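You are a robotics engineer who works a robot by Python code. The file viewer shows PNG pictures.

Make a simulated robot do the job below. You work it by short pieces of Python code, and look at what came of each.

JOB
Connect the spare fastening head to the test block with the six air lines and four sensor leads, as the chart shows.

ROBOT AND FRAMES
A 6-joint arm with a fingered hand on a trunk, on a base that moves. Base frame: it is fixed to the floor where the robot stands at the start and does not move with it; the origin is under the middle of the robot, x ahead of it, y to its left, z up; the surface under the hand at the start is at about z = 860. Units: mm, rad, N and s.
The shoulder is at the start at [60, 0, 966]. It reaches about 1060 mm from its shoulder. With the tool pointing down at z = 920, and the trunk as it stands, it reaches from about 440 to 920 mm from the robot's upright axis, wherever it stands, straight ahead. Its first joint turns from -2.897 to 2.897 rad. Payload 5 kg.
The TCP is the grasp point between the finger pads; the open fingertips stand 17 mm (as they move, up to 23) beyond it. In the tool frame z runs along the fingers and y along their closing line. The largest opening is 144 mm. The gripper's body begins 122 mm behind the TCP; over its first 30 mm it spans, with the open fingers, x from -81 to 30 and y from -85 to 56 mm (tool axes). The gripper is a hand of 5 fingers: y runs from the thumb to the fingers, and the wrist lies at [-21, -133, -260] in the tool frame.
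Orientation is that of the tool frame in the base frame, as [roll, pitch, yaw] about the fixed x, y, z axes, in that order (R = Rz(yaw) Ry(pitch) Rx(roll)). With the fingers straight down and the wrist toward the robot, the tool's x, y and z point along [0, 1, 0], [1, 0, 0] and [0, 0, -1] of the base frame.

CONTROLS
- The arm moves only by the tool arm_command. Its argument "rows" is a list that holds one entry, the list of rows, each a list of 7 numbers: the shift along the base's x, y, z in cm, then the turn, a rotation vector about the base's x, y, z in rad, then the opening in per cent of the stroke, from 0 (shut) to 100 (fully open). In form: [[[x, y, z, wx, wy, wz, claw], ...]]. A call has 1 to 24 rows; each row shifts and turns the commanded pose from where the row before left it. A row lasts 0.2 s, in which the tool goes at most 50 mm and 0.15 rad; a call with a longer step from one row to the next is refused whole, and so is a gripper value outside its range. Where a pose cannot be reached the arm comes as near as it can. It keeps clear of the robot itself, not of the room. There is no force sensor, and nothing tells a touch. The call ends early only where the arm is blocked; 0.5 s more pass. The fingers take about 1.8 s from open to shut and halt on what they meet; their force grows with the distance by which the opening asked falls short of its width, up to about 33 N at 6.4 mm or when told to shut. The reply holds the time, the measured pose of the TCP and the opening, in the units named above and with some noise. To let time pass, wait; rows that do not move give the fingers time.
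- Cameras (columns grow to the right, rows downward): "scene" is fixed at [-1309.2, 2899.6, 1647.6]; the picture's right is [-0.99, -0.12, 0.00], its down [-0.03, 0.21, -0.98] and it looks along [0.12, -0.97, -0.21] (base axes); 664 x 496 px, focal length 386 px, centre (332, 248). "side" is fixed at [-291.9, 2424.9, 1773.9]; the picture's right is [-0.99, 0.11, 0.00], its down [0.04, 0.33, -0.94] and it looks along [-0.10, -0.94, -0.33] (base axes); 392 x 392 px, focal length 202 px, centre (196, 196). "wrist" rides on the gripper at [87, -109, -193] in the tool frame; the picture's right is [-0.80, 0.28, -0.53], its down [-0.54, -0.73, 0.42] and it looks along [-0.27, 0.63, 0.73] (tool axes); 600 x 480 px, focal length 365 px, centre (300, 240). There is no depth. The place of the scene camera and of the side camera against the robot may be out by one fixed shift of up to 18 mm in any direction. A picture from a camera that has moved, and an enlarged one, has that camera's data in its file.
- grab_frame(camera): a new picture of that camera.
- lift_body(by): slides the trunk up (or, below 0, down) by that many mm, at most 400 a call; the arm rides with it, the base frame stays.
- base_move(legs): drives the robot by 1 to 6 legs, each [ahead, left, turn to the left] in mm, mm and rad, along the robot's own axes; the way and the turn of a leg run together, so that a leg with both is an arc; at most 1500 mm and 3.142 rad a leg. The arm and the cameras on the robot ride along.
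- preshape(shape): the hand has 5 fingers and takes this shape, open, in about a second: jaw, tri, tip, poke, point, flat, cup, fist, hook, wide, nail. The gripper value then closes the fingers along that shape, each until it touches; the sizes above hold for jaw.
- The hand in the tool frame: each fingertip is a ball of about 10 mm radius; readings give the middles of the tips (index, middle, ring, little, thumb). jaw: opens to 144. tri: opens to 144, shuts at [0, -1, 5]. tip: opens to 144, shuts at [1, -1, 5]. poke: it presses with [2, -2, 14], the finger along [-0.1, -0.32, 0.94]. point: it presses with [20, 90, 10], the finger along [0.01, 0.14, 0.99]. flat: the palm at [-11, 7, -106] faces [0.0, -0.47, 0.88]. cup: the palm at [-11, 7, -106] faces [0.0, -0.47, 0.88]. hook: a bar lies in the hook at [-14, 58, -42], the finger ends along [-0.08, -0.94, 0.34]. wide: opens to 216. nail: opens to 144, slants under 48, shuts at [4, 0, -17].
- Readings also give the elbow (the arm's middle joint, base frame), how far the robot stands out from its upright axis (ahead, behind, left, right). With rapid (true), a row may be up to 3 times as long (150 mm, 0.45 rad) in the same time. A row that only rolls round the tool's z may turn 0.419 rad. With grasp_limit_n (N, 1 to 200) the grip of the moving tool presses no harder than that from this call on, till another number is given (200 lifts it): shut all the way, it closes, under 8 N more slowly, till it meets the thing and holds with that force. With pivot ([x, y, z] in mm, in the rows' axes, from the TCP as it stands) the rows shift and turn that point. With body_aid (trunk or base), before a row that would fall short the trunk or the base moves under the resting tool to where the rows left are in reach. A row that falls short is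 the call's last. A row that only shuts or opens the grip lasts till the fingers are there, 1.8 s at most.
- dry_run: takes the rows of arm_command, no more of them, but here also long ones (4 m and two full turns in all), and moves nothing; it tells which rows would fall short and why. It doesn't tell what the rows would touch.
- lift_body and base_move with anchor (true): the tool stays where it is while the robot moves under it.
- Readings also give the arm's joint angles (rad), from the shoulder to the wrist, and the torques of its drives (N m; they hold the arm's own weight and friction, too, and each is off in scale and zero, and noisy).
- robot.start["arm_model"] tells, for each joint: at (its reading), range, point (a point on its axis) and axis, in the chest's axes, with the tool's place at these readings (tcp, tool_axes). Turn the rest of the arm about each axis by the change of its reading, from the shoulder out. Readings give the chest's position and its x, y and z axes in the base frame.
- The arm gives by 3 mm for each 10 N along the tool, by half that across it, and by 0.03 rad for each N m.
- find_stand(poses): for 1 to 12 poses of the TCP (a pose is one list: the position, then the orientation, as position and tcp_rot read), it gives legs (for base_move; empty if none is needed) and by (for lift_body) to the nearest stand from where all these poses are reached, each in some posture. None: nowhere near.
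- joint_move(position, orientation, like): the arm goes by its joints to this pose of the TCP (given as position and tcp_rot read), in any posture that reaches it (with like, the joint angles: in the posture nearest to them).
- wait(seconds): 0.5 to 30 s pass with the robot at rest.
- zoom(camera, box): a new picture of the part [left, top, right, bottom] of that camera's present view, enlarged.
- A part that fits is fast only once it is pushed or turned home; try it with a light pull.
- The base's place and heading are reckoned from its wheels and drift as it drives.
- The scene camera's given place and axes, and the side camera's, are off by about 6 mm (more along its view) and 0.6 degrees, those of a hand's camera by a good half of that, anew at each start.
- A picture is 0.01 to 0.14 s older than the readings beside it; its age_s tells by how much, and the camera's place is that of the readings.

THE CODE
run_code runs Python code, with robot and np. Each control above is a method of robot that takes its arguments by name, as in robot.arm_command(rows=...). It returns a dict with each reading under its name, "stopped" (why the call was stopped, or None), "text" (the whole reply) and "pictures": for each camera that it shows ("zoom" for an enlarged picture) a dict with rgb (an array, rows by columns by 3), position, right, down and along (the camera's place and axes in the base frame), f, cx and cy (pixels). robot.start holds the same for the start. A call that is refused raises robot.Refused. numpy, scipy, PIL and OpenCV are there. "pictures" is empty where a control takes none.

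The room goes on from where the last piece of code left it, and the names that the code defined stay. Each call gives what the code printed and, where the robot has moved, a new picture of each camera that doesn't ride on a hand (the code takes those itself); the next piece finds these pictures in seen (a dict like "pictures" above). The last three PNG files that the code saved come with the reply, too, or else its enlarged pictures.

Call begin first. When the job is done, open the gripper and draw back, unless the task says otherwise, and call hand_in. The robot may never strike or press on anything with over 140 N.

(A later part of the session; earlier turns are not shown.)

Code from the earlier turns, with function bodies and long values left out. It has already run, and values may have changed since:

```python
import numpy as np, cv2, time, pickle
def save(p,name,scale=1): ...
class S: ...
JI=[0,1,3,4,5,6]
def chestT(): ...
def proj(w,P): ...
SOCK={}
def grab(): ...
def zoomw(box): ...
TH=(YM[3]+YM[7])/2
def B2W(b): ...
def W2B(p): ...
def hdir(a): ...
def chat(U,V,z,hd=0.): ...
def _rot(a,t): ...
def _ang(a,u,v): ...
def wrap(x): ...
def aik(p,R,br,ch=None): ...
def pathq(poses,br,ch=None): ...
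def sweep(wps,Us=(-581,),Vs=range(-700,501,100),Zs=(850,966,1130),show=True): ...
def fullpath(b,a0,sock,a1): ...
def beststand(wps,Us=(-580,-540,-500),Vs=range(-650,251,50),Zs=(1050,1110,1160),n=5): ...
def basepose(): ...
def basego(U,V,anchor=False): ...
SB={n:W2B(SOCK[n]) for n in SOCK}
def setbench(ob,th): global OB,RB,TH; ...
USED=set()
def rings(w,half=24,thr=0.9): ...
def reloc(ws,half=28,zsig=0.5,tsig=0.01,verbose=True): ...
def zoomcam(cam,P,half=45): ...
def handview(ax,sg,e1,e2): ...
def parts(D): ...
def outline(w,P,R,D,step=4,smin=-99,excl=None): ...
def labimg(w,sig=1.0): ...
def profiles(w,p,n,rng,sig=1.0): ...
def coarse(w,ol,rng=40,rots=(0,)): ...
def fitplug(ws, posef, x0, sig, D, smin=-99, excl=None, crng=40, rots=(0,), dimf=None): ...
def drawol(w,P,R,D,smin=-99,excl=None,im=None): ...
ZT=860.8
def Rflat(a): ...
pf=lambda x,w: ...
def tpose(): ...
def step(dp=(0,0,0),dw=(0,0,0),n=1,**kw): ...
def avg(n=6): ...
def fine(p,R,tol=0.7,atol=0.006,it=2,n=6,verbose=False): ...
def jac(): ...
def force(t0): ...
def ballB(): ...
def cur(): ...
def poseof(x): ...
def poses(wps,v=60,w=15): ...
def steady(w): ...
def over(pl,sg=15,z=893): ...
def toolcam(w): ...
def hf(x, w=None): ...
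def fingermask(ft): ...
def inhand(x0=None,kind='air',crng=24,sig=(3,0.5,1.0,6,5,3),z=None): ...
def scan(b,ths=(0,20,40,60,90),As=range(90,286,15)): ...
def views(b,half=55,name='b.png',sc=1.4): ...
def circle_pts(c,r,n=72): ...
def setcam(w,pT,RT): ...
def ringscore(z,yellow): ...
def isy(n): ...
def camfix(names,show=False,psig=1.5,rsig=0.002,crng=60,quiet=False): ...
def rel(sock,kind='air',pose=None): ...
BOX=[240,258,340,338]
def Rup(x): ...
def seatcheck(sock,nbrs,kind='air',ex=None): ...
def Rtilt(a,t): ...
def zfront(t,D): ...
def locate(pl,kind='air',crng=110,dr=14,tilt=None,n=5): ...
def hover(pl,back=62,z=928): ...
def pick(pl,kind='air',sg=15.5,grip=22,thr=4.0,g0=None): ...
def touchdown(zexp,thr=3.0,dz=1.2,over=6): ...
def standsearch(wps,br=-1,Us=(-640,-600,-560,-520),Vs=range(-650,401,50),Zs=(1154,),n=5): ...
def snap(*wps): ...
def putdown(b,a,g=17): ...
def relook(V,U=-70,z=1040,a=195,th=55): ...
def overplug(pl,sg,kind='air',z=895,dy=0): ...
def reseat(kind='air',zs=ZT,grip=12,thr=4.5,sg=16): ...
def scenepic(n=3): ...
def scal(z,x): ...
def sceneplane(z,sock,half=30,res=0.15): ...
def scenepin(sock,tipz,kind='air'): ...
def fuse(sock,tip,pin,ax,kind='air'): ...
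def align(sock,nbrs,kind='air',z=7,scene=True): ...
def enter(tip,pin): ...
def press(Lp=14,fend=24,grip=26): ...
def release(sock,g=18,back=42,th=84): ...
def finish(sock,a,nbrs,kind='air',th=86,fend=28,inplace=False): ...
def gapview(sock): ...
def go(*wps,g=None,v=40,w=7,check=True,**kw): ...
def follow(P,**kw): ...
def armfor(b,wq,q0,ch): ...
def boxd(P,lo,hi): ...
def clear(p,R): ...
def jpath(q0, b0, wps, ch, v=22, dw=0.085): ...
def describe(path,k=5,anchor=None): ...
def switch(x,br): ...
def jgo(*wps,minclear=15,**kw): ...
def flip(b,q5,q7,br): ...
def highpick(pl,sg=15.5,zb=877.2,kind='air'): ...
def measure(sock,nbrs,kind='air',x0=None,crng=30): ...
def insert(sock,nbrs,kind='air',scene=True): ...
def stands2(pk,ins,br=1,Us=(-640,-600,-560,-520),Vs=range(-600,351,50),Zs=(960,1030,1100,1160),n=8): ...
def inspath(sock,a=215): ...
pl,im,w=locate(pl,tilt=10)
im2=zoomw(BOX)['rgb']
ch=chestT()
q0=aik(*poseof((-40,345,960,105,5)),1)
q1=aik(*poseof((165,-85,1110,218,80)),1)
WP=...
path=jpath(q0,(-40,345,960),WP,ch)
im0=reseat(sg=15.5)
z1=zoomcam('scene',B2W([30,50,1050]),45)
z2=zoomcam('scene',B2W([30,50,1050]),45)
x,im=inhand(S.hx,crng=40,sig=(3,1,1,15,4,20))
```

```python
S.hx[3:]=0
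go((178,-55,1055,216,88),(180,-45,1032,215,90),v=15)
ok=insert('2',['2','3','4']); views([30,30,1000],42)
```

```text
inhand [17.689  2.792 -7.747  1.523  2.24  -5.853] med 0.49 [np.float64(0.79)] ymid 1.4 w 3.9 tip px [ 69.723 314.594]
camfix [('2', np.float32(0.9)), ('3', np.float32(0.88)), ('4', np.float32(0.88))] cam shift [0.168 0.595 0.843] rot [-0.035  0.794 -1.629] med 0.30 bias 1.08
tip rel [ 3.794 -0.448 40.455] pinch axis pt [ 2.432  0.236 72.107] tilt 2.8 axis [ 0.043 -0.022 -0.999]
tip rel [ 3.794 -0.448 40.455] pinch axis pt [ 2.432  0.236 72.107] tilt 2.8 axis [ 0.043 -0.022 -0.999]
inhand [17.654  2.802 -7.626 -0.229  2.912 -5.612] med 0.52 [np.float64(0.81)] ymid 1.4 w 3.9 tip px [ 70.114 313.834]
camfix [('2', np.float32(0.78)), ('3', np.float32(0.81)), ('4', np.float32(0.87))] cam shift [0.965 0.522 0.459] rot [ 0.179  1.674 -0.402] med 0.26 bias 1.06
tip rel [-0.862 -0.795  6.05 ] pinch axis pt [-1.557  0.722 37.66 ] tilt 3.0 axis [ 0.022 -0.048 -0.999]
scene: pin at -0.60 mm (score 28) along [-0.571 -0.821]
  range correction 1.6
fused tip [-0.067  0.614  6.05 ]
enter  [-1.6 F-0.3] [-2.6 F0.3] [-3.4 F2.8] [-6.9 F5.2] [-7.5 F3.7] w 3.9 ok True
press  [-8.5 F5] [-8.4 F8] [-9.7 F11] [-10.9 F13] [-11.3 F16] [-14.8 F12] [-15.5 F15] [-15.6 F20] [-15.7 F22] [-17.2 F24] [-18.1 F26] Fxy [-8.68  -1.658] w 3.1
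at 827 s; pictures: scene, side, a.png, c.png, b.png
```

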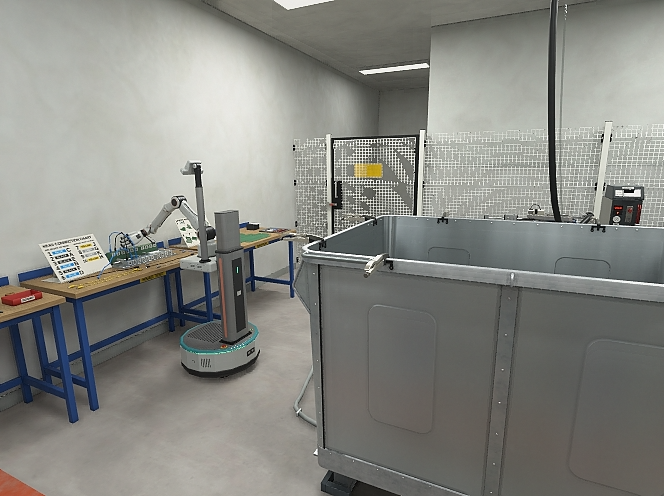

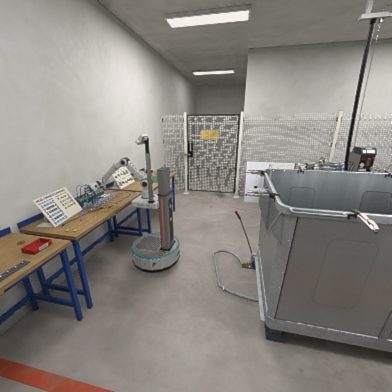

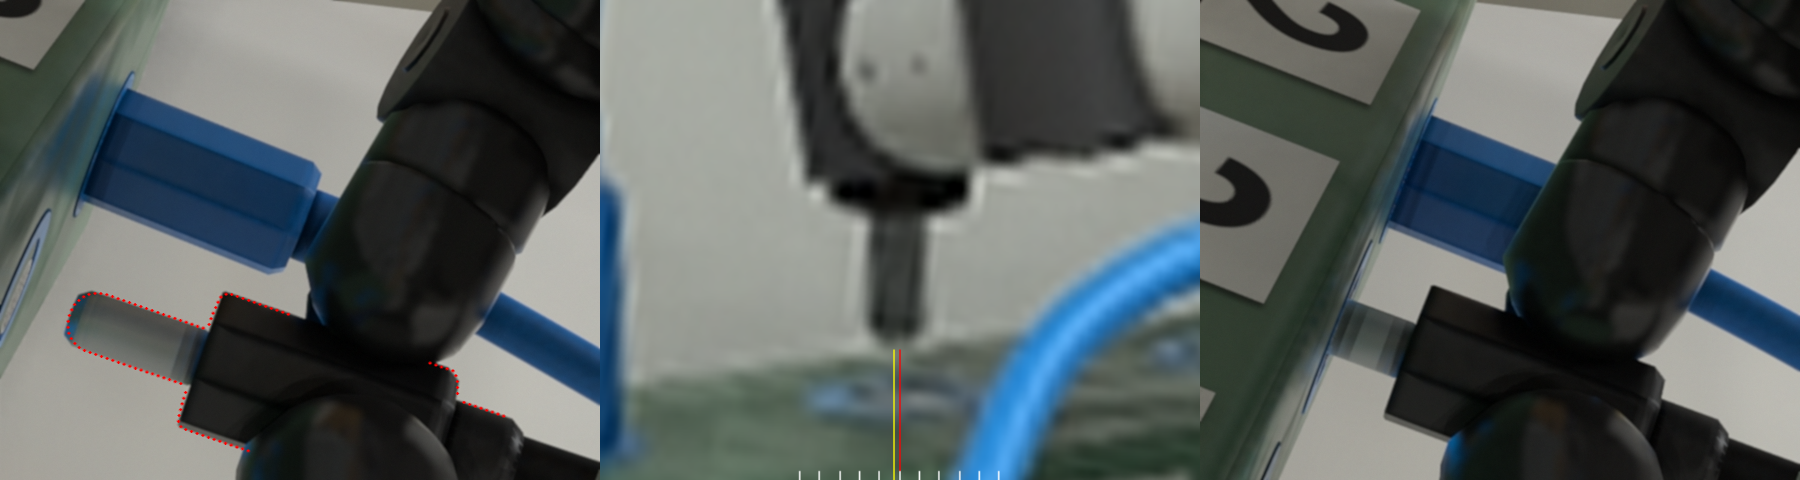

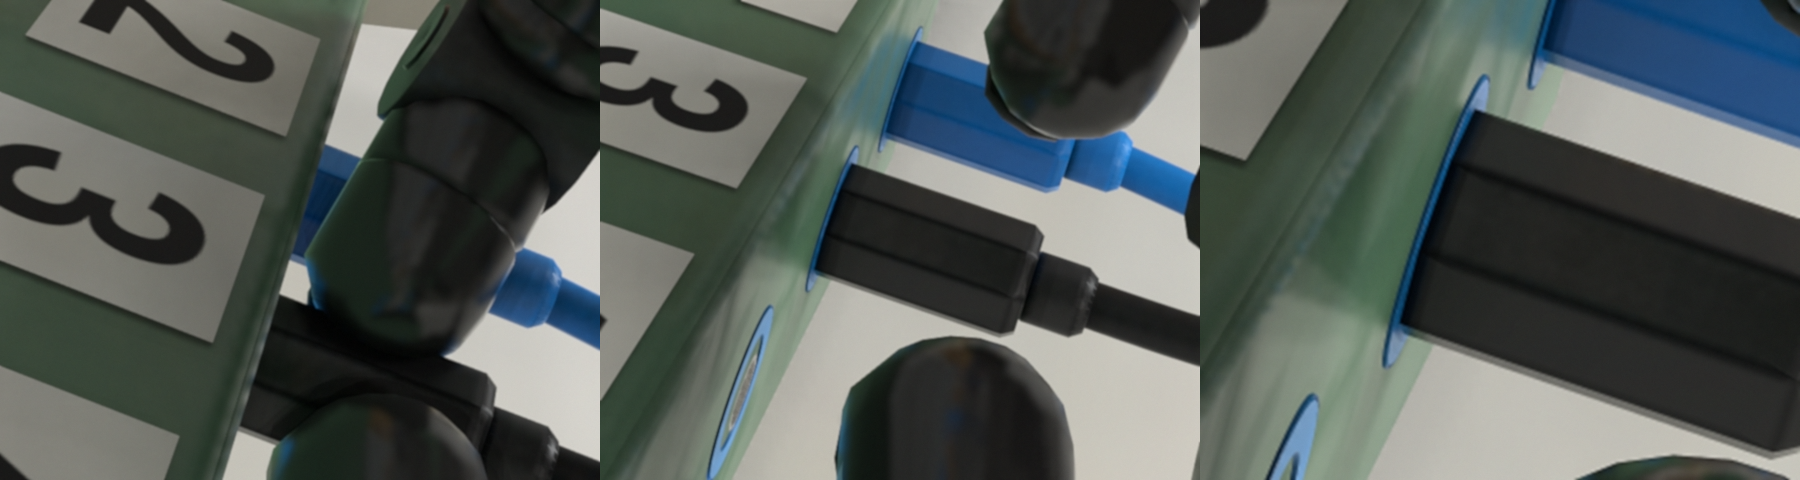

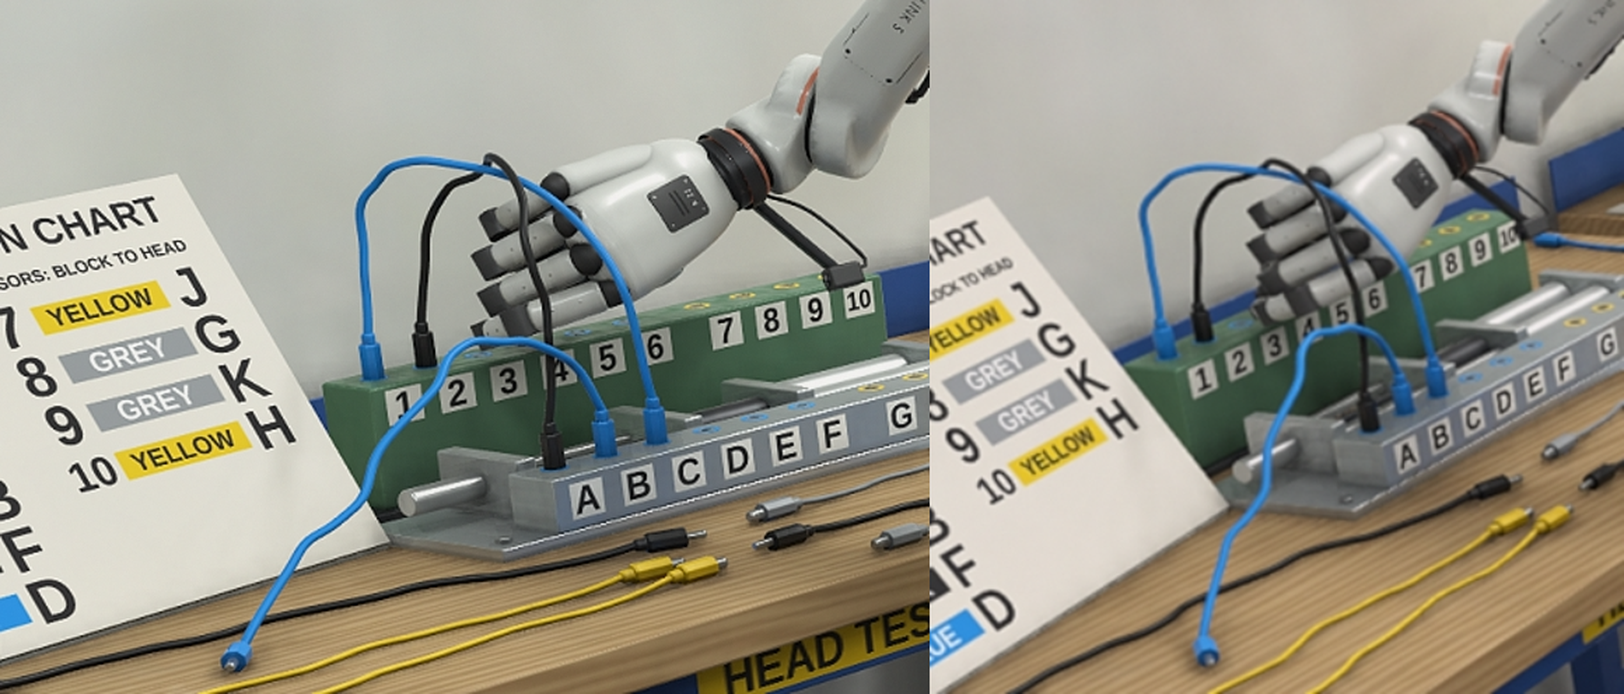

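```python
def leaveblock():
    c=cur(); go((c[0]-15,c[1]-85,c[2]+30,218,84),(c[0]-50,c[1]-150,1140,215,70),v=20)
leaveblock()
def headpath(sock,a=212):
    s=SB[sock]; return [(s[0]-25,s[1]-25,s[2]+110,a,85),(s[0],s[1],s[2]+70,a,90),(s[0],s[1],s[2]+14,a,90)]
stands2([(-135,-593,930,180,0),(-190,-593,873,180,0)],headpath('D'),Zs=(1030,1100,1160))
ch=chestT(); q0=aik(*poseof((-180,-593,960,180,0)),1); q1=aik(*poseof((-25,-150,1030,212,85)),1); print(q0,q1)
```

```text
(0.53, -640, -600, 1100, array([ 0.25,  0.55,  1.89,  0.14,  1.49, -2.47]), array([-0.49,  0.7 ,  1.83,  1.86,  1.04,  2.03]))
(0.51, -640, -600, 1160, array([ 0.25,  0.68,  1.88,  0.21,  1.38, -2.49]), array([-0.49,  0.84,  1.79,  1.9 ,  1.11,  1.92]))
(0.5, -600, -600, 1100, array([ 0.27,  0.47,  2.02,  0.16,  1.44, -2.5 ]), array([-0.52,  0.64,  1.95,  1.94,  1.06,  1.95]))
(0.48, -600, -600, 1160, array([ 0.27,  0.61,  2.01,  0.23,  1.32, -2.52]), array([-0.52,  0.78,  1.91,  1.97,  1.14,  1.83]))
(0.46, -640, -550, 1100, array([ 0.34,  0.58,  1.84,  0.06,  1.56, -2.54]), array([-0.4 ,  0.66,  1.9 ,  1.77,  1.12,  2.  ]))
(0.45, -640, -550, 1160, array([ 0.34,  0.7 ,  1.82,  0.12,  1.44, -2.55]), array([-0.4 ,  0.8 ,  1.86,  1.81,  1.18,  1.88]))
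(0.44, -600, -550, 1030, array([ 0.37,  0.37,  1.96, -0.02,  1.67, -2.56]), array([-0.43,  0.44,  2.04,  1.77,  1.05,  2.1 ]))
(0.44, -600, -550, 1100, array([ 0.37,  0.5 ,  1.97,  0.07,  1.51, -2.56]), array([-0.43,  0.6 ,  2.03,  1.84,  1.14,  1.92]))
[ 0.706  0.638  0.     1.493 -0.424  2.072 -2.94 ] [0.111 0.201 0.    2.238 1.085 1.403 2.197]
at 831 s; pictures: scene, side
```

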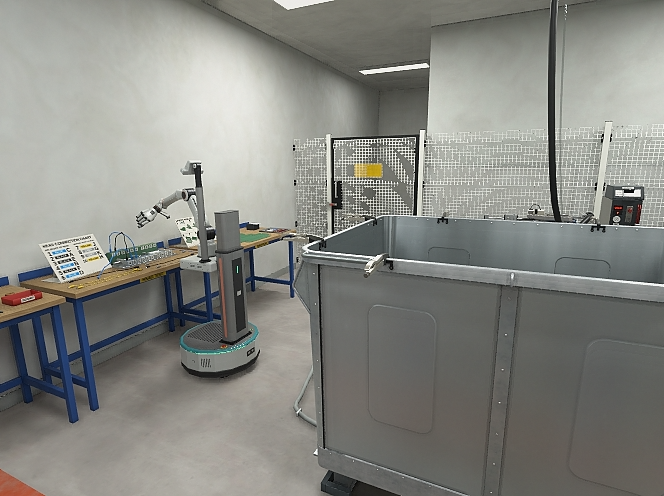

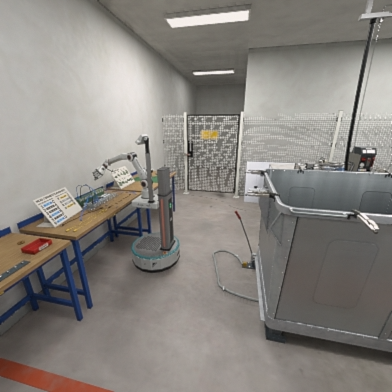

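```python
print(cur(), S.__dict__.keys())
```

```text
save (p, name, scale=1)
RfromRPY (rpy)
rpy (R)
rv (v)
logR (R)
unit (v)
Rx (d)
Ry (d)
Rz (d)
upd (r)
st ()
fk (q, full=False)
chestT ()
ik (p, R, q0, ch=None, it=60)
margin (q)
rows_to (p0, R0, p, R, g, v=40, w=0.12, nmin=1)
send (rows, **kw)
move (p=None, R=None, g=None, v=40, w=0.12, **kw)
grab ()
zoomw (box)
camR (p)
lookR (along, upish)
look (cam, along=(0, 0, -1), az=-90)
ray (w, uv)
tri (rays)
proj (w, P)
onz (w, uv, z)
lookat (tgt, dist, tilt, tdir, az)
least_squares (fun, x0, jac='2-point', bounds=(-inf, inf), method='trf', ftol=1e-08, xtol=1e-08, gtol=1e-08, x_scale=None, loss='linear', f_scale=1.0, diff_step=None, tr_solver=None, tr_options=None, jac_sparsity=None, max_nfev=None, verbose=0, args=(), kwargs=None, callback=None, workers=None)
rect (w, c, ex, ey, half, res)
ringfind (w, name, half=24, res=0.4, c=None)
corr (w, x)
model (y)
res2 (x)
res3 (x)
fixcam (w)
B2W (b)
W2B (p)
mosaic (ws, z=866, U=(-300, 330), V=(-720, 700), res=0.8, mask=array([[255, 255, 255, ..., 255, 255, 255],
       [255, 255, 255, ..., 255, 255, 255],
       [255, 255, 255, ..., 255, 255, 255],
       ...,
       [255, 255, 255, ...,   0,   0,   0],
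       [255, 255, 255, ...,   0,   0,   0],
       [255, 255, 255, ...,   0,   0,   0]], shape=(480, 600), dtype=uint8))
zoomat (P, k=6, w=None)
hdir (a)
Rpick (a, g=None)
Rins (a, g=None)
ikall (p, R, ch=None)
chat (U, V, z, hd=0.0)
RA (a, th, g=None)
interp (wps, v=40, w=7)
_rot (a, t)
_ang (a, u, v)
wrap (x)
aik (p, R, br, ch=None)
pathq (poses, br, ch=None)
poses (wps, v=60, w=15)
sweep (wps, Us=(-581,), Vs=range(-700, 501, 100), Zs=(850, 966, 1130), show=True)
fullpath (b, a0, sock, a1)
beststand (wps, Us=(-580, -540, -500), Vs=range(-650, 251, 50), Zs=(1050, 1110, 1160), n=5)
basepose ()
basego (U, V, anchor=False)
setbench (ob, th)
rings (w, half=24, thr=0.9)
reloc (ws, half=28, zsig=0.5, tsig=0.01, verbose=True)
cur ()
go (*wps, g=None, v=40, w=7, check=True, **kw)
zoomcam (cam, P, half=45)
handview (ax, sg, e1, e2)
parts (D)
outline (w, P, R, D, step=4, smin=-99, excl=None)
labimg (w, sig=1.0)
profiles (w, p, n, rng, sig=1.0)
coarse (w, ol, rng=40, rots=(0,))
fitplug (ws, posef, x0, sig, D, smin=-99, excl=None, crng=40, rots=(0,), dimf=None)
drawol (w, P, R, D, smin=-99, excl=None, im=None)
Rflat (a)
pf (x, w)
df (x)
tpose ()
step (dp=(0, 0, 0), dw=(0, 0, 0), n=1, **kw)
fine (p, R, tol=0.7, atol=0.006, it=2, n=6, verbose=False)
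avg (n=6)
jac ()
force (t0)
ballB ()
poseof (x)
steady (w)
locate (pl, kind='air', crng=110, dr=14, tilt=None, n=5)
touchdown (zexp, thr=3.0, dz=1.2, over=6)
over (pl, sg=15, z=893)
toolcam (w)
hf (x, w=None)
fingermask (ft)
inhand (x0=None, kind='air', crng=24, sig=(3, 0.5, 1.0, 6, 5, 3), z=None)
scan (b, ths=(0, 20, 40, 60, 90), As=range(90, 286, 15))
views (b, half=55, name='b.png', sc=1.4)
circle_pts (c, r, n=72)
setcam (w, pT, RT)
ringscore (z, yellow)
isy (n)
camfix (names, show=False, psig=1.5, rsig=0.002, crng=60, quiet=False)
rel (sock, kind='air', pose=None)
Rup (x)
seatcheck (sock, nbrs, kind='air', ex=None)
Rtilt (a, t)
zfront (t, D)
hover (pl, back=62, z=928)
pick (pl, kind='air', sg=15.5, grip=22, thr=4.0, g0=None)
standsearch (wps, br=-1, Us=(-640, -600, -560, -520), Vs=range(-650, 401, 50), Zs=(1154,), n=5)
snap (*wps)
putdown (b, a, g=17)
measure (sock, nbrs, kind='air', x0=None, crng=30)
align (sock, nbrs, kind='air', z=7, scene=True)
enter (tip, pin)
press (Lp=14, fend=24, grip=26)
release (sock, g=18, back=42, th=84)
relook (V, U=-70, z=1040, a=195, th=55)
overplug (pl, sg, kind='air', z=895, dy=0)
reseat (kind='air', zs=860.8, grip=12, thr=4.5, sg=16)
scenepic (n=3)
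scal (z, x)
sceneplane (z, sock, half=30, res=0.15)
scenepin (sock, tipz, kind='air')
fuse (sock, tip, pin, ax, kind='air')
finish (sock, a, nbrs, kind='air', th=86, fend=28, inplace=False)
gapview (sock)
follow (P, **kw)
armfor (b, wq, q0, ch)
boxd (P, lo, hi)
clear (p, R)
jpath (q0, b0, wps, ch, v=22, dw=0.085)
describe (path, k=5, anchor=None)
switch (x, br)
jgo (*wps, minclear=15, **kw)
flip (b, q5, q7, br)
highpick (pl, sg=15.5, zb=877.2, kind='air')
stands2 (pk, ins, br=1, Us=(-640, -600, -560, -520), Vs=range(-600, 351, 50), Zs=(960, 1030, 1100, 1160), n=8)
inspath (sock, a=215)
leaveblock ()
headpath (sock, a=212)
[ 105.101 -238.354 1139.879  215.22    70.077] dict_keys(['__module__', '__firstlineno__', '__static_attributes__', '__dict__', '__weakref__', '__doc__', 'r', 'p', 'R', 'q', 'w', 'chest', 'tq', 'g', 'err', 'tgt', 'tp', 'tR', 'ft', 'hx', 'hP', 'hR', 'fix', 'fixims', 't0', 'b0', 'bg', 'br'])
at 831 s; pictures: none, as the robot has not moved
```

```python
z1=zoomcam('scene',B2W((-50,-50,950)),70); z2=zoomcam('side',B2W((-50,-50,950)),60)
save(z1['rgb'],'a.png',1.3); save(z2['rgb'],'b.png',1.3)
```

```text
at 831 s; pictures: a.png, b.png
```

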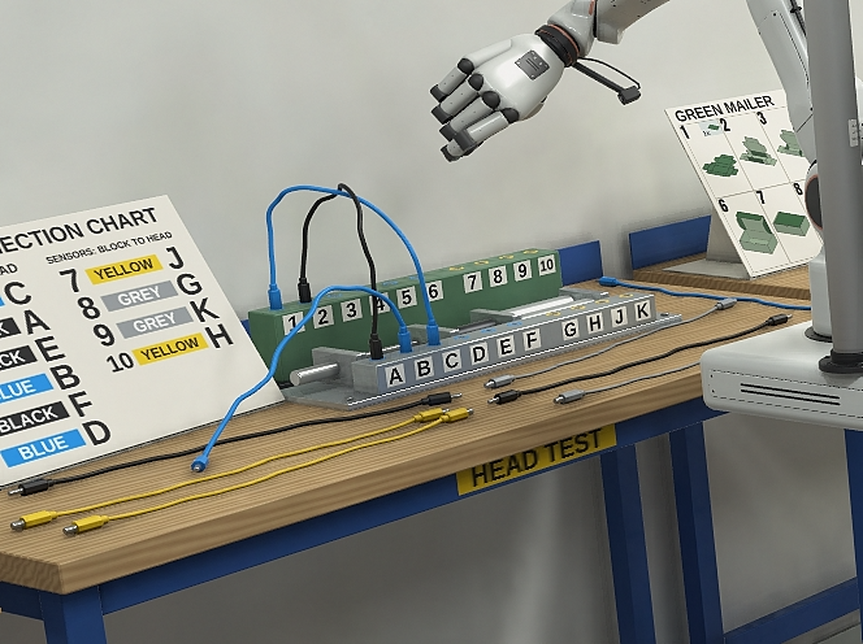

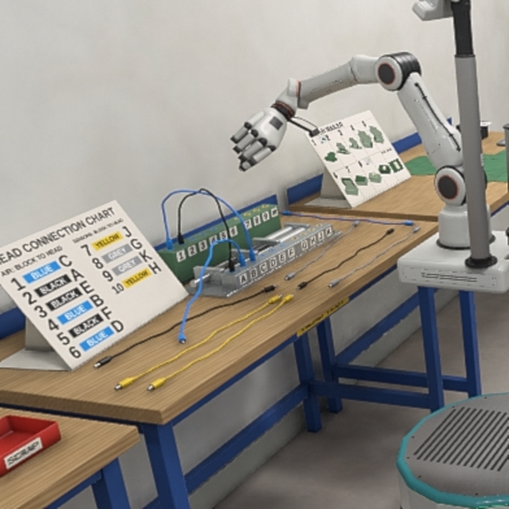

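```python
print(S.q, basepose(), W2B(chestT()[0]))
for (U,V) in [(-640,-550),(-620,-500),(-600,-500),(-620,-450),(-600,-400),(-592,-321)]:
    ch=chat(U,V,1104,TH)
    for nm,wps in dict(hover=[hover([-210,-593,867,180])],pick=[(-194,-593,895,180,0),(-194,-593,872,180,0)],ins=headpath('D')).items():
        P=[poseof(np.array(x,float)) for x in wps]
        for br in (1,-1):
            m,Q=pathq(P,br,ch); print((U,V),nm,br,round(m,2),None if Q is None else Q[-1][JI].round(2))
ch=chat(-640,-550,1104,TH)
q0=aik(*poseof((-194,-593,900,180,0)),1,ch)
p=jpath(q0,np.array([-194,-593,900.]),[(-130,-593,1050,0.2,1.2,-2.0),(-60,-580,1250,0.4,0.7,-0.8),(-100,-540,1400,0.5,0.5,0.3)],ch)
describe(p,3)
```

```text
[0.195 0.443 0.    1.452 0.524 1.724 2.786] (array([-593.378, -320.913]), np.float64(-0.01594469946185284)) [-592.378 -322.376 1104.296]
(-640, -550) hover 1 0.49 [ 0.32  0.58  1.69 -0.01  1.72 -2.52]
(-640, -550) hover -1 0.76 [ 0.32  0.58  1.69 -2.1  -1.72  1.68]
(-640, -550) pick 1 0.46 [ 0.34  0.58  1.85  0.06  1.54 -2.54]
(-640, -550) pick -1 0.69 [ 0.34  0.58  1.85 -2.17 -1.54  1.5 ]
(-640, -550) ins 1 0.57 [-0.4   0.67  1.9   1.77  1.12  1.99]
(-640, -550) ins -1 0.57 [-0.4   0.67  1.9  -0.76 -1.12 -0.54]
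(-620, -500) hover 1 0.4 [ 0.41  0.58  1.69 -0.09  1.77 -2.6 ]
(-620, -500) hover -1 0.73 [ 0.41  0.58  1.69 -2.13 -1.77  1.64]
(-620, -500) pick 1 0.38 [ 0.45  0.58  1.85 -0.02  1.58 -2.62]
(-620, -500) pick -1 0.64 [ 0.45  0.58  1.85 -2.22 -1.58  1.46]
(-620, -500) ins 1 0.46 [-0.32  0.61  2.03  1.7   1.2   1.93]
(-620, -500) ins -1 0.46 [-0.32  0.61  2.03 -0.78 -1.2  -0.56]
(-600, -500) hover 1 0.39 [ 0.42  0.53  1.76 -0.08  1.74 -2.61]
(-600, -500) hover -1 0.71 [ 0.42  0.53  1.76 -2.15 -1.74  1.6 ]
(-600, -500) pick 1 0.37 [ 0.46  0.55  1.91 -0.01  1.56 -2.63]
(-600, -500) pick -1 0.62 [ 0.46  0.55  1.91 -2.24 -1.56  1.43]
(-600, -500) ins 1 0.4 [-0.33  0.58  2.09  1.73  1.21  1.89]
(-600, -500) ins -1 0.4 [-0.33  0.58  2.09 -0.75 -1.21 -0.59]
(-620, -450) hover 1 0.32 [ 0.49  0.63  1.6  -0.17  1.85 -2.68]
(-620, -450) hover -1 0.72 [ 0.49  0.63  1.6  -2.14 -1.85  1.63]
(-620, -450) pick 1 0.31 [ 0.53  0.63  1.77 -0.1   1.66 -2.69]
(-620, -450) pick -1 0.62 [ 0.53  0.63  1.77 -2.24 -1.66  1.45]
(-620, -450) ins 1 0.42 [-0.21  0.59  2.07  1.59  1.27  1.9 ]
(-620, -450) ins -1 0.42 [-0.21  0.59  2.07 -0.85 -1.27 -0.53]
(-600, -400) hover 1 0.24 [ 0.58  0.65  1.57 -0.25  1.9  -2.77]
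(-600, -400) hover -1 0.69 [ 0.58  0.65  1.57 -2.17 -1.9   1.6 ]
(-600, -400) pick 1 0.23 [ 0.62  0.65  1.73 -0.18  1.71 -2.76]
(-600, -400) pick -1 0.58 [ 0.62  0.65  1.73 -2.28 -1.71  1.42]
(-600, -400) ins 1 0.34 [-0.11  0.55  2.16  1.48  1.34  1.85]
(-600, -400) ins -1 0.34 [-0.11  0.55  2.16 -0.91 -1.34 -0.54]
(-592, -321) hover 1 0.1 [ 0.69  0.75  1.39 -0.39  2.05 -2.9 ]
(-592, -321) hover -1 0.7 [ 0.69  0.75  1.39 -2.16 -2.05  1.61]
(-592, -321) pick 1 0.11 [ 0.74  0.75  1.55 -0.32  1.84 -2.88]
(-592, -321) pick -1 0.57 [ 0.74  0.75  1.55 -2.3  -1.84  1.43]
(-592, -321) ins 1 0.32 [0.08 0.53 2.18 1.27 1.44 1.81]
(-592, -321) ins -1 0.32 [ 0.08  0.53  2.18 -1.04 -1.44 -0.5 ]
[-186. -593.  919.] pin [-1.    0.04 -0.04] y [ 0.04  1.   -0.05] q [ 0.33  0.46  1.88  0.05  1.55 -2.47] table 46 
[-162. -593.  975.] pin [-0.96  0.17 -0.2 ] y [ 0.2   0.97 -0.16] q [ 0.31  0.25  1.95  0.12  1.4  -2.27] table 100 
[-138. -593. 1031.] pin [-0.88  0.31 -0.36] y [ 0.39  0.9  -0.18] q [ 0.29  0.07  1.99  0.18  1.25 -2.07] table 156 
[-121. -591. 1077.] pin [-0.76  0.47 -0.44] y [ 0.58  0.8  -0.14] q [ 0.28 -0.05  2.01  0.23  1.13 -1.84] table 202 
[-107. -589. 1117.] pin [-0.6   0.64 -0.47] y [ 0.75  0.66 -0.06] q [ 0.28 -0.13  2.02  0.27  1.03 -1.6 ] head 241 
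[ -93. -586. 1157.] pin [-0.42  0.78 -0.46] y [0.87 0.49 0.05] q [ 0.27 -0.21  2.03  0.31  0.93 -1.36] head 278 
[ -79. -583. 1197.] pin [-0.22  0.89 -0.4 ] y [0.94 0.3  0.16] q [ 0.27 -0.27  2.03  0.35  0.83 -1.12] head 316 
[ -65. -581. 1237.] pin [-0.02  0.96 -0.29] y [0.96 0.11 0.27] q [ 0.26 -0.32  2.03  0.39  0.73 -0.88] wall 339 
[ -66. -574. 1273.] pin [ 0.14  0.98 -0.12] y [ 0.94 -0.1   0.33] q [ 0.26 -0.39  2.05  0.42  0.67 -0.63] wall 344 
[ -75. -565. 1308.] pin [0.28 0.96 0.09] y [ 0.89 -0.29  0.35] q [ 0.25 -0.47  2.09  0.44  0.62 -0.38] wall 359 
[ -85. -555. 1342.] pin [0.38 0.88 0.3 ] y [ 0.82 -0.47  0.32] q [ 0.24 -0.54  2.12  0.46  0.58 -0.12] wall 375 
[ -94. -546. 1377.] pin [0.43 0.75 0.5 ] y [ 0.75 -0.6   0.26] q [ 0.23 -0.61  2.15  0.48  0.53  0.13] wall 389 
[-100. -540. 1400.] pin [0.44 0.64 0.63] y [ 0.71 -0.67  0.19] q [ 0.21 -0.65  2.16  0.5   0.5   0.3 ] wall 397
at 831 s; pictures: none, as the robot has not moved
```

```python
def inview(x):
    p,R=poseof(np.array(x,float)); w=setcam(dict(f=364.9,cx=300.,cy=240.),p,R)
    return {n:proj(w,SOCK[n])[0].round() for n in SOCK if n not in USED and 20<proj(w,SOCK[n])[0][0]<580 and 20<proj(w,SOCK[n])[0][1]<400}
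basego(-640,-550)
print(cur())
for x in [(-110,-400,1100,140,20),(-110,-400,1080,150,30),(-110,-450,1080,160,30)]:
    print(x,aik(*poseof(np.array(x,float)),1),list(inview(x)))
p=jpath(S.q,ballB(),[(-40,-470,1230,0.5,1.2,1.2),(-90,-440,1200,0.4,1.0,-0.6),(-110,-420,1120,0.2,1.3,-1.9)],chestT()); describe(p,6)
```

```text
base (array([-646.976, -546.294]), np.float64(-0.01494469946185284))
[  54.389 -468.406 1141.063  215.321   70.134]
(-110, -400, 1100, 140, 20) [-0.103 -0.076  0.     2.035  0.385  0.932 -1.393] ['D', 'E', 'F', 'G', 'H', 'J', 'K', '3', '4', '5', '6', '7', '8', '9', '10']
(-110, -400, 1080, 150, 30) [-0.136 -0.097  0.     2.107  0.444  0.819 -1.618] ['D', 'E', 'F', 'G', 'H', 'J', 'K', '3', '4', '5', '6', '7', '8', '9', '10']
(-110, -450, 1080, 160, 30) [ 0.023 -0.049  0.     2.057  0.455  1.055 -2.006] ['D', 'E', 'F', 'G', 'H', 'J', 'K', '3', '4', '5', '6', '7', '8', '9', '10']
[  49. -468. 1146.] pin [-0.19 -0.23 -0.95] y [-0.6   0.79 -0.07] q [0.19 0.4  1.5  0.52 1.7  2.7 ] block 208 
[  20. -469. 1174.] pin [ 0.35 -0.42 -0.84] y [-0.62  0.56 -0.54] q [0.19 0.19 1.72 0.52 1.53 2.2 ] head 229 
[ -10. -470. 1202.] pin [ 0.79 -0.44 -0.43] y [-0.39  0.2  -0.9 ] q [0.19 0.   1.88 0.51 1.37 1.7 ] head 236 
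[ -40. -470. 1230.] pin [ 0.97 -0.22  0.08] y [ 0.04 -0.18 -0.98] q [ 0.19 -0.16  2.    0.5   1.2   1.2 ] head 265 
[ -54. -462. 1222.] pin [0.91 0.18 0.36] y [ 0.4  -0.38 -0.83] q [ 0.18 -0.16  2.01  0.47  1.15  0.71] head 263 
[ -67. -454. 1214.] pin [0.65 0.61 0.46] y [ 0.75 -0.38 -0.55] q [ 0.16 -0.16  2.    0.45  1.09  0.22] head 267 
[ -81. -445. 1205.] pin [0.22 0.92 0.33] y [ 0.96 -0.15 -0.21] q [ 0.11 -0.18  1.99  0.42  1.04 -0.27] head 278 
[ -93. -438. 1190.] pin [-0.24  0.97  0.04] y [ 0.97  0.24 -0.01] q [ 0.05 -0.16  1.96  0.38  1.04 -0.76] head 271 
[-100. -430. 1160.] pin [-0.64  0.74 -0.2 ] y [ 0.76  0.65 -0.01] q [ 0.   -0.07  1.89  0.3   1.15 -1.25] head 244 
[-108. -423. 1130.] pin [-0.87  0.32 -0.38] y [ 0.37  0.93 -0.07] q [-0.06  0.01  1.85  0.22  1.26 -1.74] head 219 
[-110. -420. 1120.] pin [-0.89  0.16 -0.42] y [ 0.22  0.97 -0.1 ] q [-0.08  0.03  1.84  0.2   1.3  -1.9 ] head 211
at 832 s; pictures: scene, side
```

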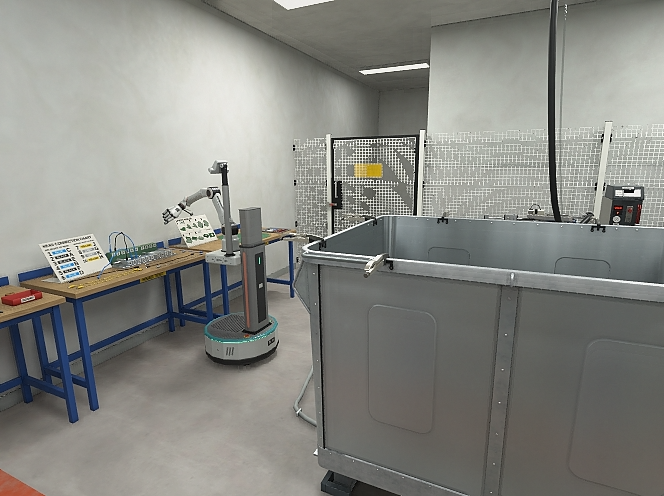

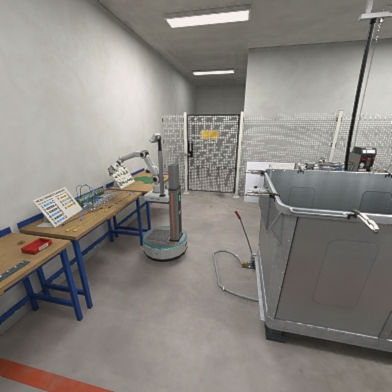

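```python
jgo((-40,-470,1230,0.5,1.2,1.2),(-90,-440,1200,0.4,1.0,-0.6),(-110,-420,1110,0.4,0.95,-1.6))
ws=snap((-110,-420,1070,150,25)); reloc(ws)
pl=[-210,-593,867.4,180]
go((-140,-590,1000,180,0),hover(pl))
pl,im,w=locate(pl,'air'); save(np.hstack([ws[0]['rgb'],w['rgb']]),'a.png'); save(im,'b.png')
```

```text
reloc ['F', 'G', 'H', 'J'] shift [-2.786  0.677 -0.016] dth 0.0002 rms px 0.02
plug [-210.467 -594.691  867.4    179.134   -0.   ] med 0.81 [np.float64(0.63)]
at 850 s; pictures: scene, side, a.png, b.png
```

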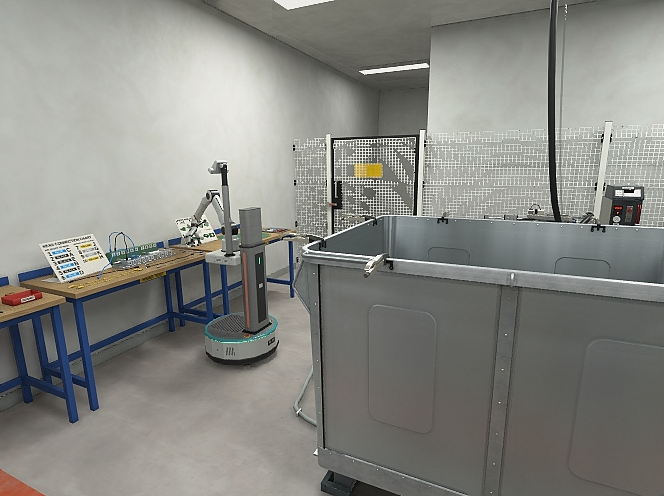

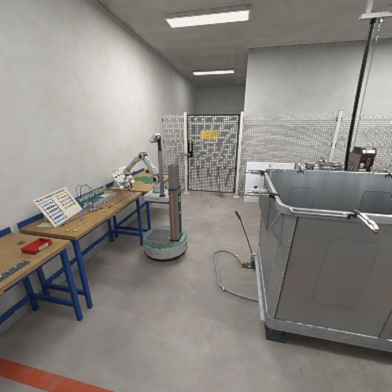

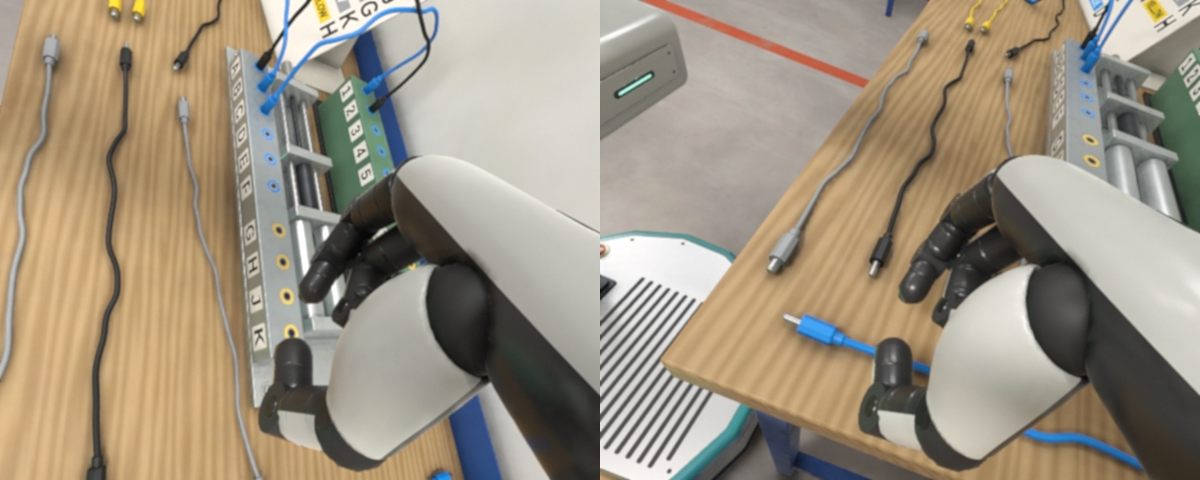

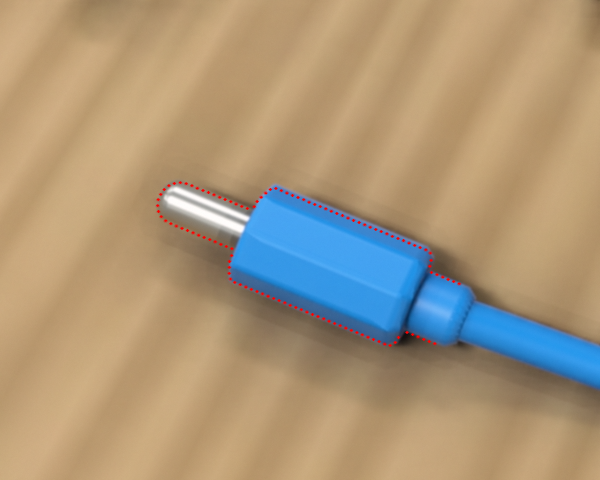

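```python
im=pick(pl,'air',sg=15.5,grip=12); save(im,'a.png'); print(cur(),S.q)
```

```text
over [ 1.52  -0.515  0.74 ]
touch  [875.3 874.7 F-0.0] [873.9 873.7 F0.0] [872.5 871.5 F1.3] [871.1 872.0 F5.6]
grip 10.8 9.6
inhand [12.757  2.595 -4.945  2.497  3.228  0.782] med 0.49 [np.float64(0.64)] ymid 1.8 w 9.0 tip px [118.009 321.899]
[-198.275 -594.841  901.163  179.16     0.061] [ 0.339  0.515  0.     1.874  0.044  1.59  -2.539]
at 866 s; pictures: scene, side, a.png
```

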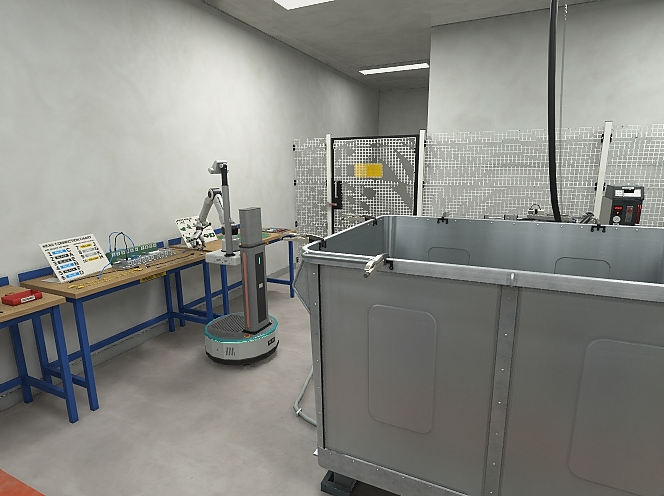

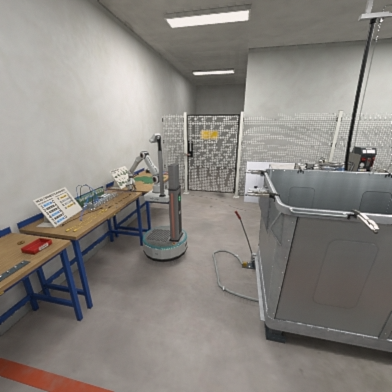

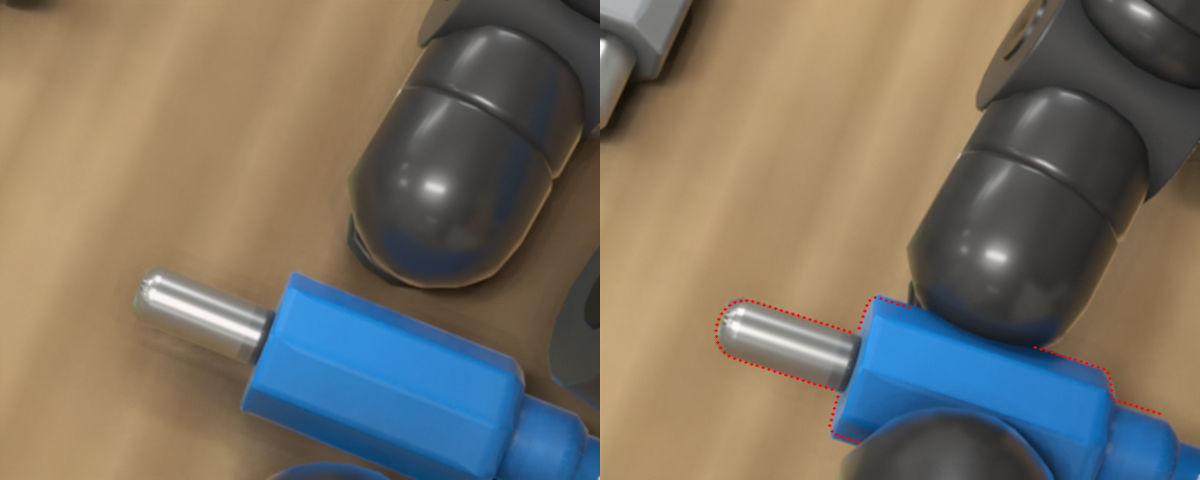

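```python
def reseat(kind='air',zs=ZT,grip=12,thr=4.5,sg=16,ds=0,dy=0):
    avg(2); step((0,0,zs+16+(1.4 if kind=='sen' else 0)-ballB()[2]),n=2); S.g=12 if kind=='air' else 14; step(); step()
    step(np.array([0,0,4])-ds*hdir(cur()[3])+dy*S.R[:,1]); touchdown(zs+11.7,thr=thr,dz=1.4)
    S.g=0; step(grasp_limit_n=7); step(); w1=S.w; step(grasp_limit_n=grip); print('grip',w1,S.w,S.r['fingertips'][0],S.r['fingertips'][4])
    step((0,0,8),n=2); step((0,0,22),n=2)
    x,im=inhand([sg,1.8,-3.5,0,0,0],kind,crng=40,sig=(3,1,1,8,4,20)); return im
im=reseat('air',ds=3.2); save(im,'a.png')
```

```text
touch  [876.3 874.8 F-0.3] [874.9 874.7 F0.2] [873.5 872.6 F-0.1] [872.1 871.7 F1.9] [870.7 870.7 F5.4]
grip 10.9 9.6 [4.6, 14.7, -16.2] [4.1, -16.1, -19.3]
inhand [18.188  2.613 -3.258  2.645  0.76  -0.842] med 0.74 [np.float64(0.72)] ymid 0.9 w 8.1 tip px [ 72.396 290.214]
at 883 s; pictures: scene, side, a.png
```

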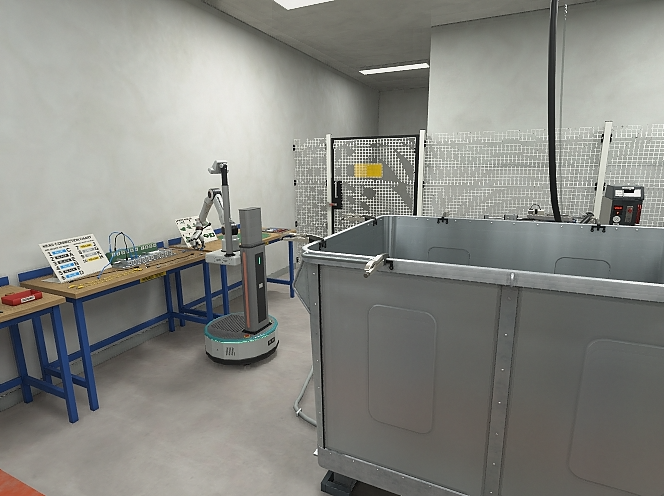

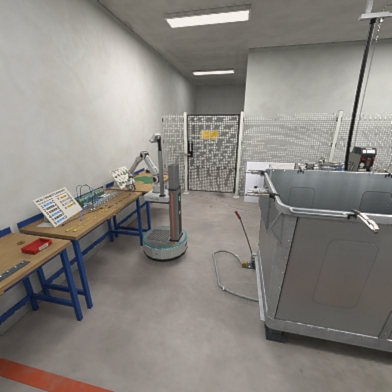

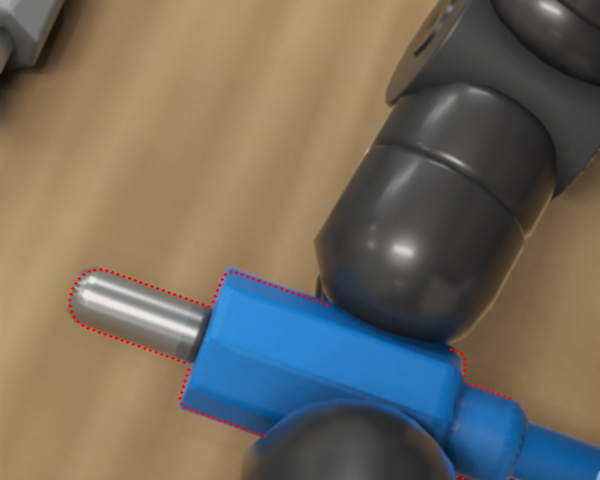

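```python
def chk(*wps,br=None,ch=None,start=True):
    W=([cur()] if start else [])+[np.array(x,float) for x in wps]
    P=poses(W,60,12); m,Q=pathq(P,br or S.br,ch)
    print('margin',round(m,2),'clear',round(min(min(clear(*p).values()) for p in P[1:])))
    for x in wps:
        q=aik(*poseof(np.array(x,float)),br or S.br,ch); print('  ',x,None if q is None else q[JI].round(2))
chk((-150,-590,1050,170,-20),(-80,-580,1250,130,-40),(-100,-570,1400,80,-55),(-130,-300,1430,70,-60),(-130,-100,1430,80,-60),(-130,100,1400,90,-55))
chk((-150,-590,1050,160,-20),(-80,-580,1250,120,-35),(-100,-570,1400,70,-45),(-130,-300,1430,60,-50),(-130,-100,1430,70,-50),(-130,100,1400,80,-45))
```

```text
margin -0.12 clear 78
   (-150, -590, 1050, 170, -20) [ 0.32  0.6   1.45 -0.29  2.3  -2.4 ]
   (-80, -580, 1250, 130, -40) [ 0.47  0.5   1.28  0.1   2.44 -1.67]
   (-100, -570, 1400, 80, -55) [ 0.64 -0.18  1.9   0.9   1.63 -0.76]
   (-130, -300, 1430, 70, -60) [-0.28 -0.58  2.18  1.13  0.37  0.12]
   (-130, -100, 1430, 80, -60) [-0.71 -0.25  1.94  1.14  0.06  0.29]
   (-130, 100, 1400, 90, -55) [-0.93  0.19  1.49 -0.06  0.11  1.41]
margin 0.27 clear 78
   (-150, -590, 1050, 160, -20) [ 0.37  0.55  1.54 -0.12  2.16 -2.24]
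   (-80, -580, 1250, 120, -35) [ 0.51  0.35  1.45  0.29  2.14 -1.48]
   (-100, -570, 1400, 70, -45) [ 0.59 -0.32  1.92  0.82  1.36 -0.53]
   (-130, -300, 1430, 60, -50) [-0.49 -0.59  2.09 -0.39  0.42  1.54]
   (-130, -100, 1430, 70, -50) [-0.86 -0.24  1.83 -0.95  0.45  2.12]
   (-130, 100, 1400, 80, -45) [-1.03  0.22  1.35 -0.84  0.53  1.92]
at 883 s; pictures: none, as the robot has not moved
```

```python
go((-150,-590,1050,160,-20),(-80,-580,1250,120,-35),v=25,w=5)
x,im=inhand(S.hx,'air',crng=40,sig=(3,1,1,15,6,20))
go((-100,-570,1420,70,-45),v=20,w=5)
x,im2=inhand(S.hx,'air',crng=40,sig=(3,1,1,15,6,20)); save(np.hstack([im,im2]),'a.png')
views((-50,-560,1130),70)
```

```text
inhand [19.367  2.773 -2.34   2.823 -5.985 -5.971] med 0.49 [np.float64(0.88)] ymid 1.1 w 6.5 tip px [ 68.803 270.118]
inhand [19.074  2.782 -2.138  2.272 -5.93  -5.751] med 0.28 [np.float64(0.88)] ymid 1.1 w 6.4 tip px [ 71.757 269.852]
at 892 s; pictures: scene, side, a.png, b.png
```

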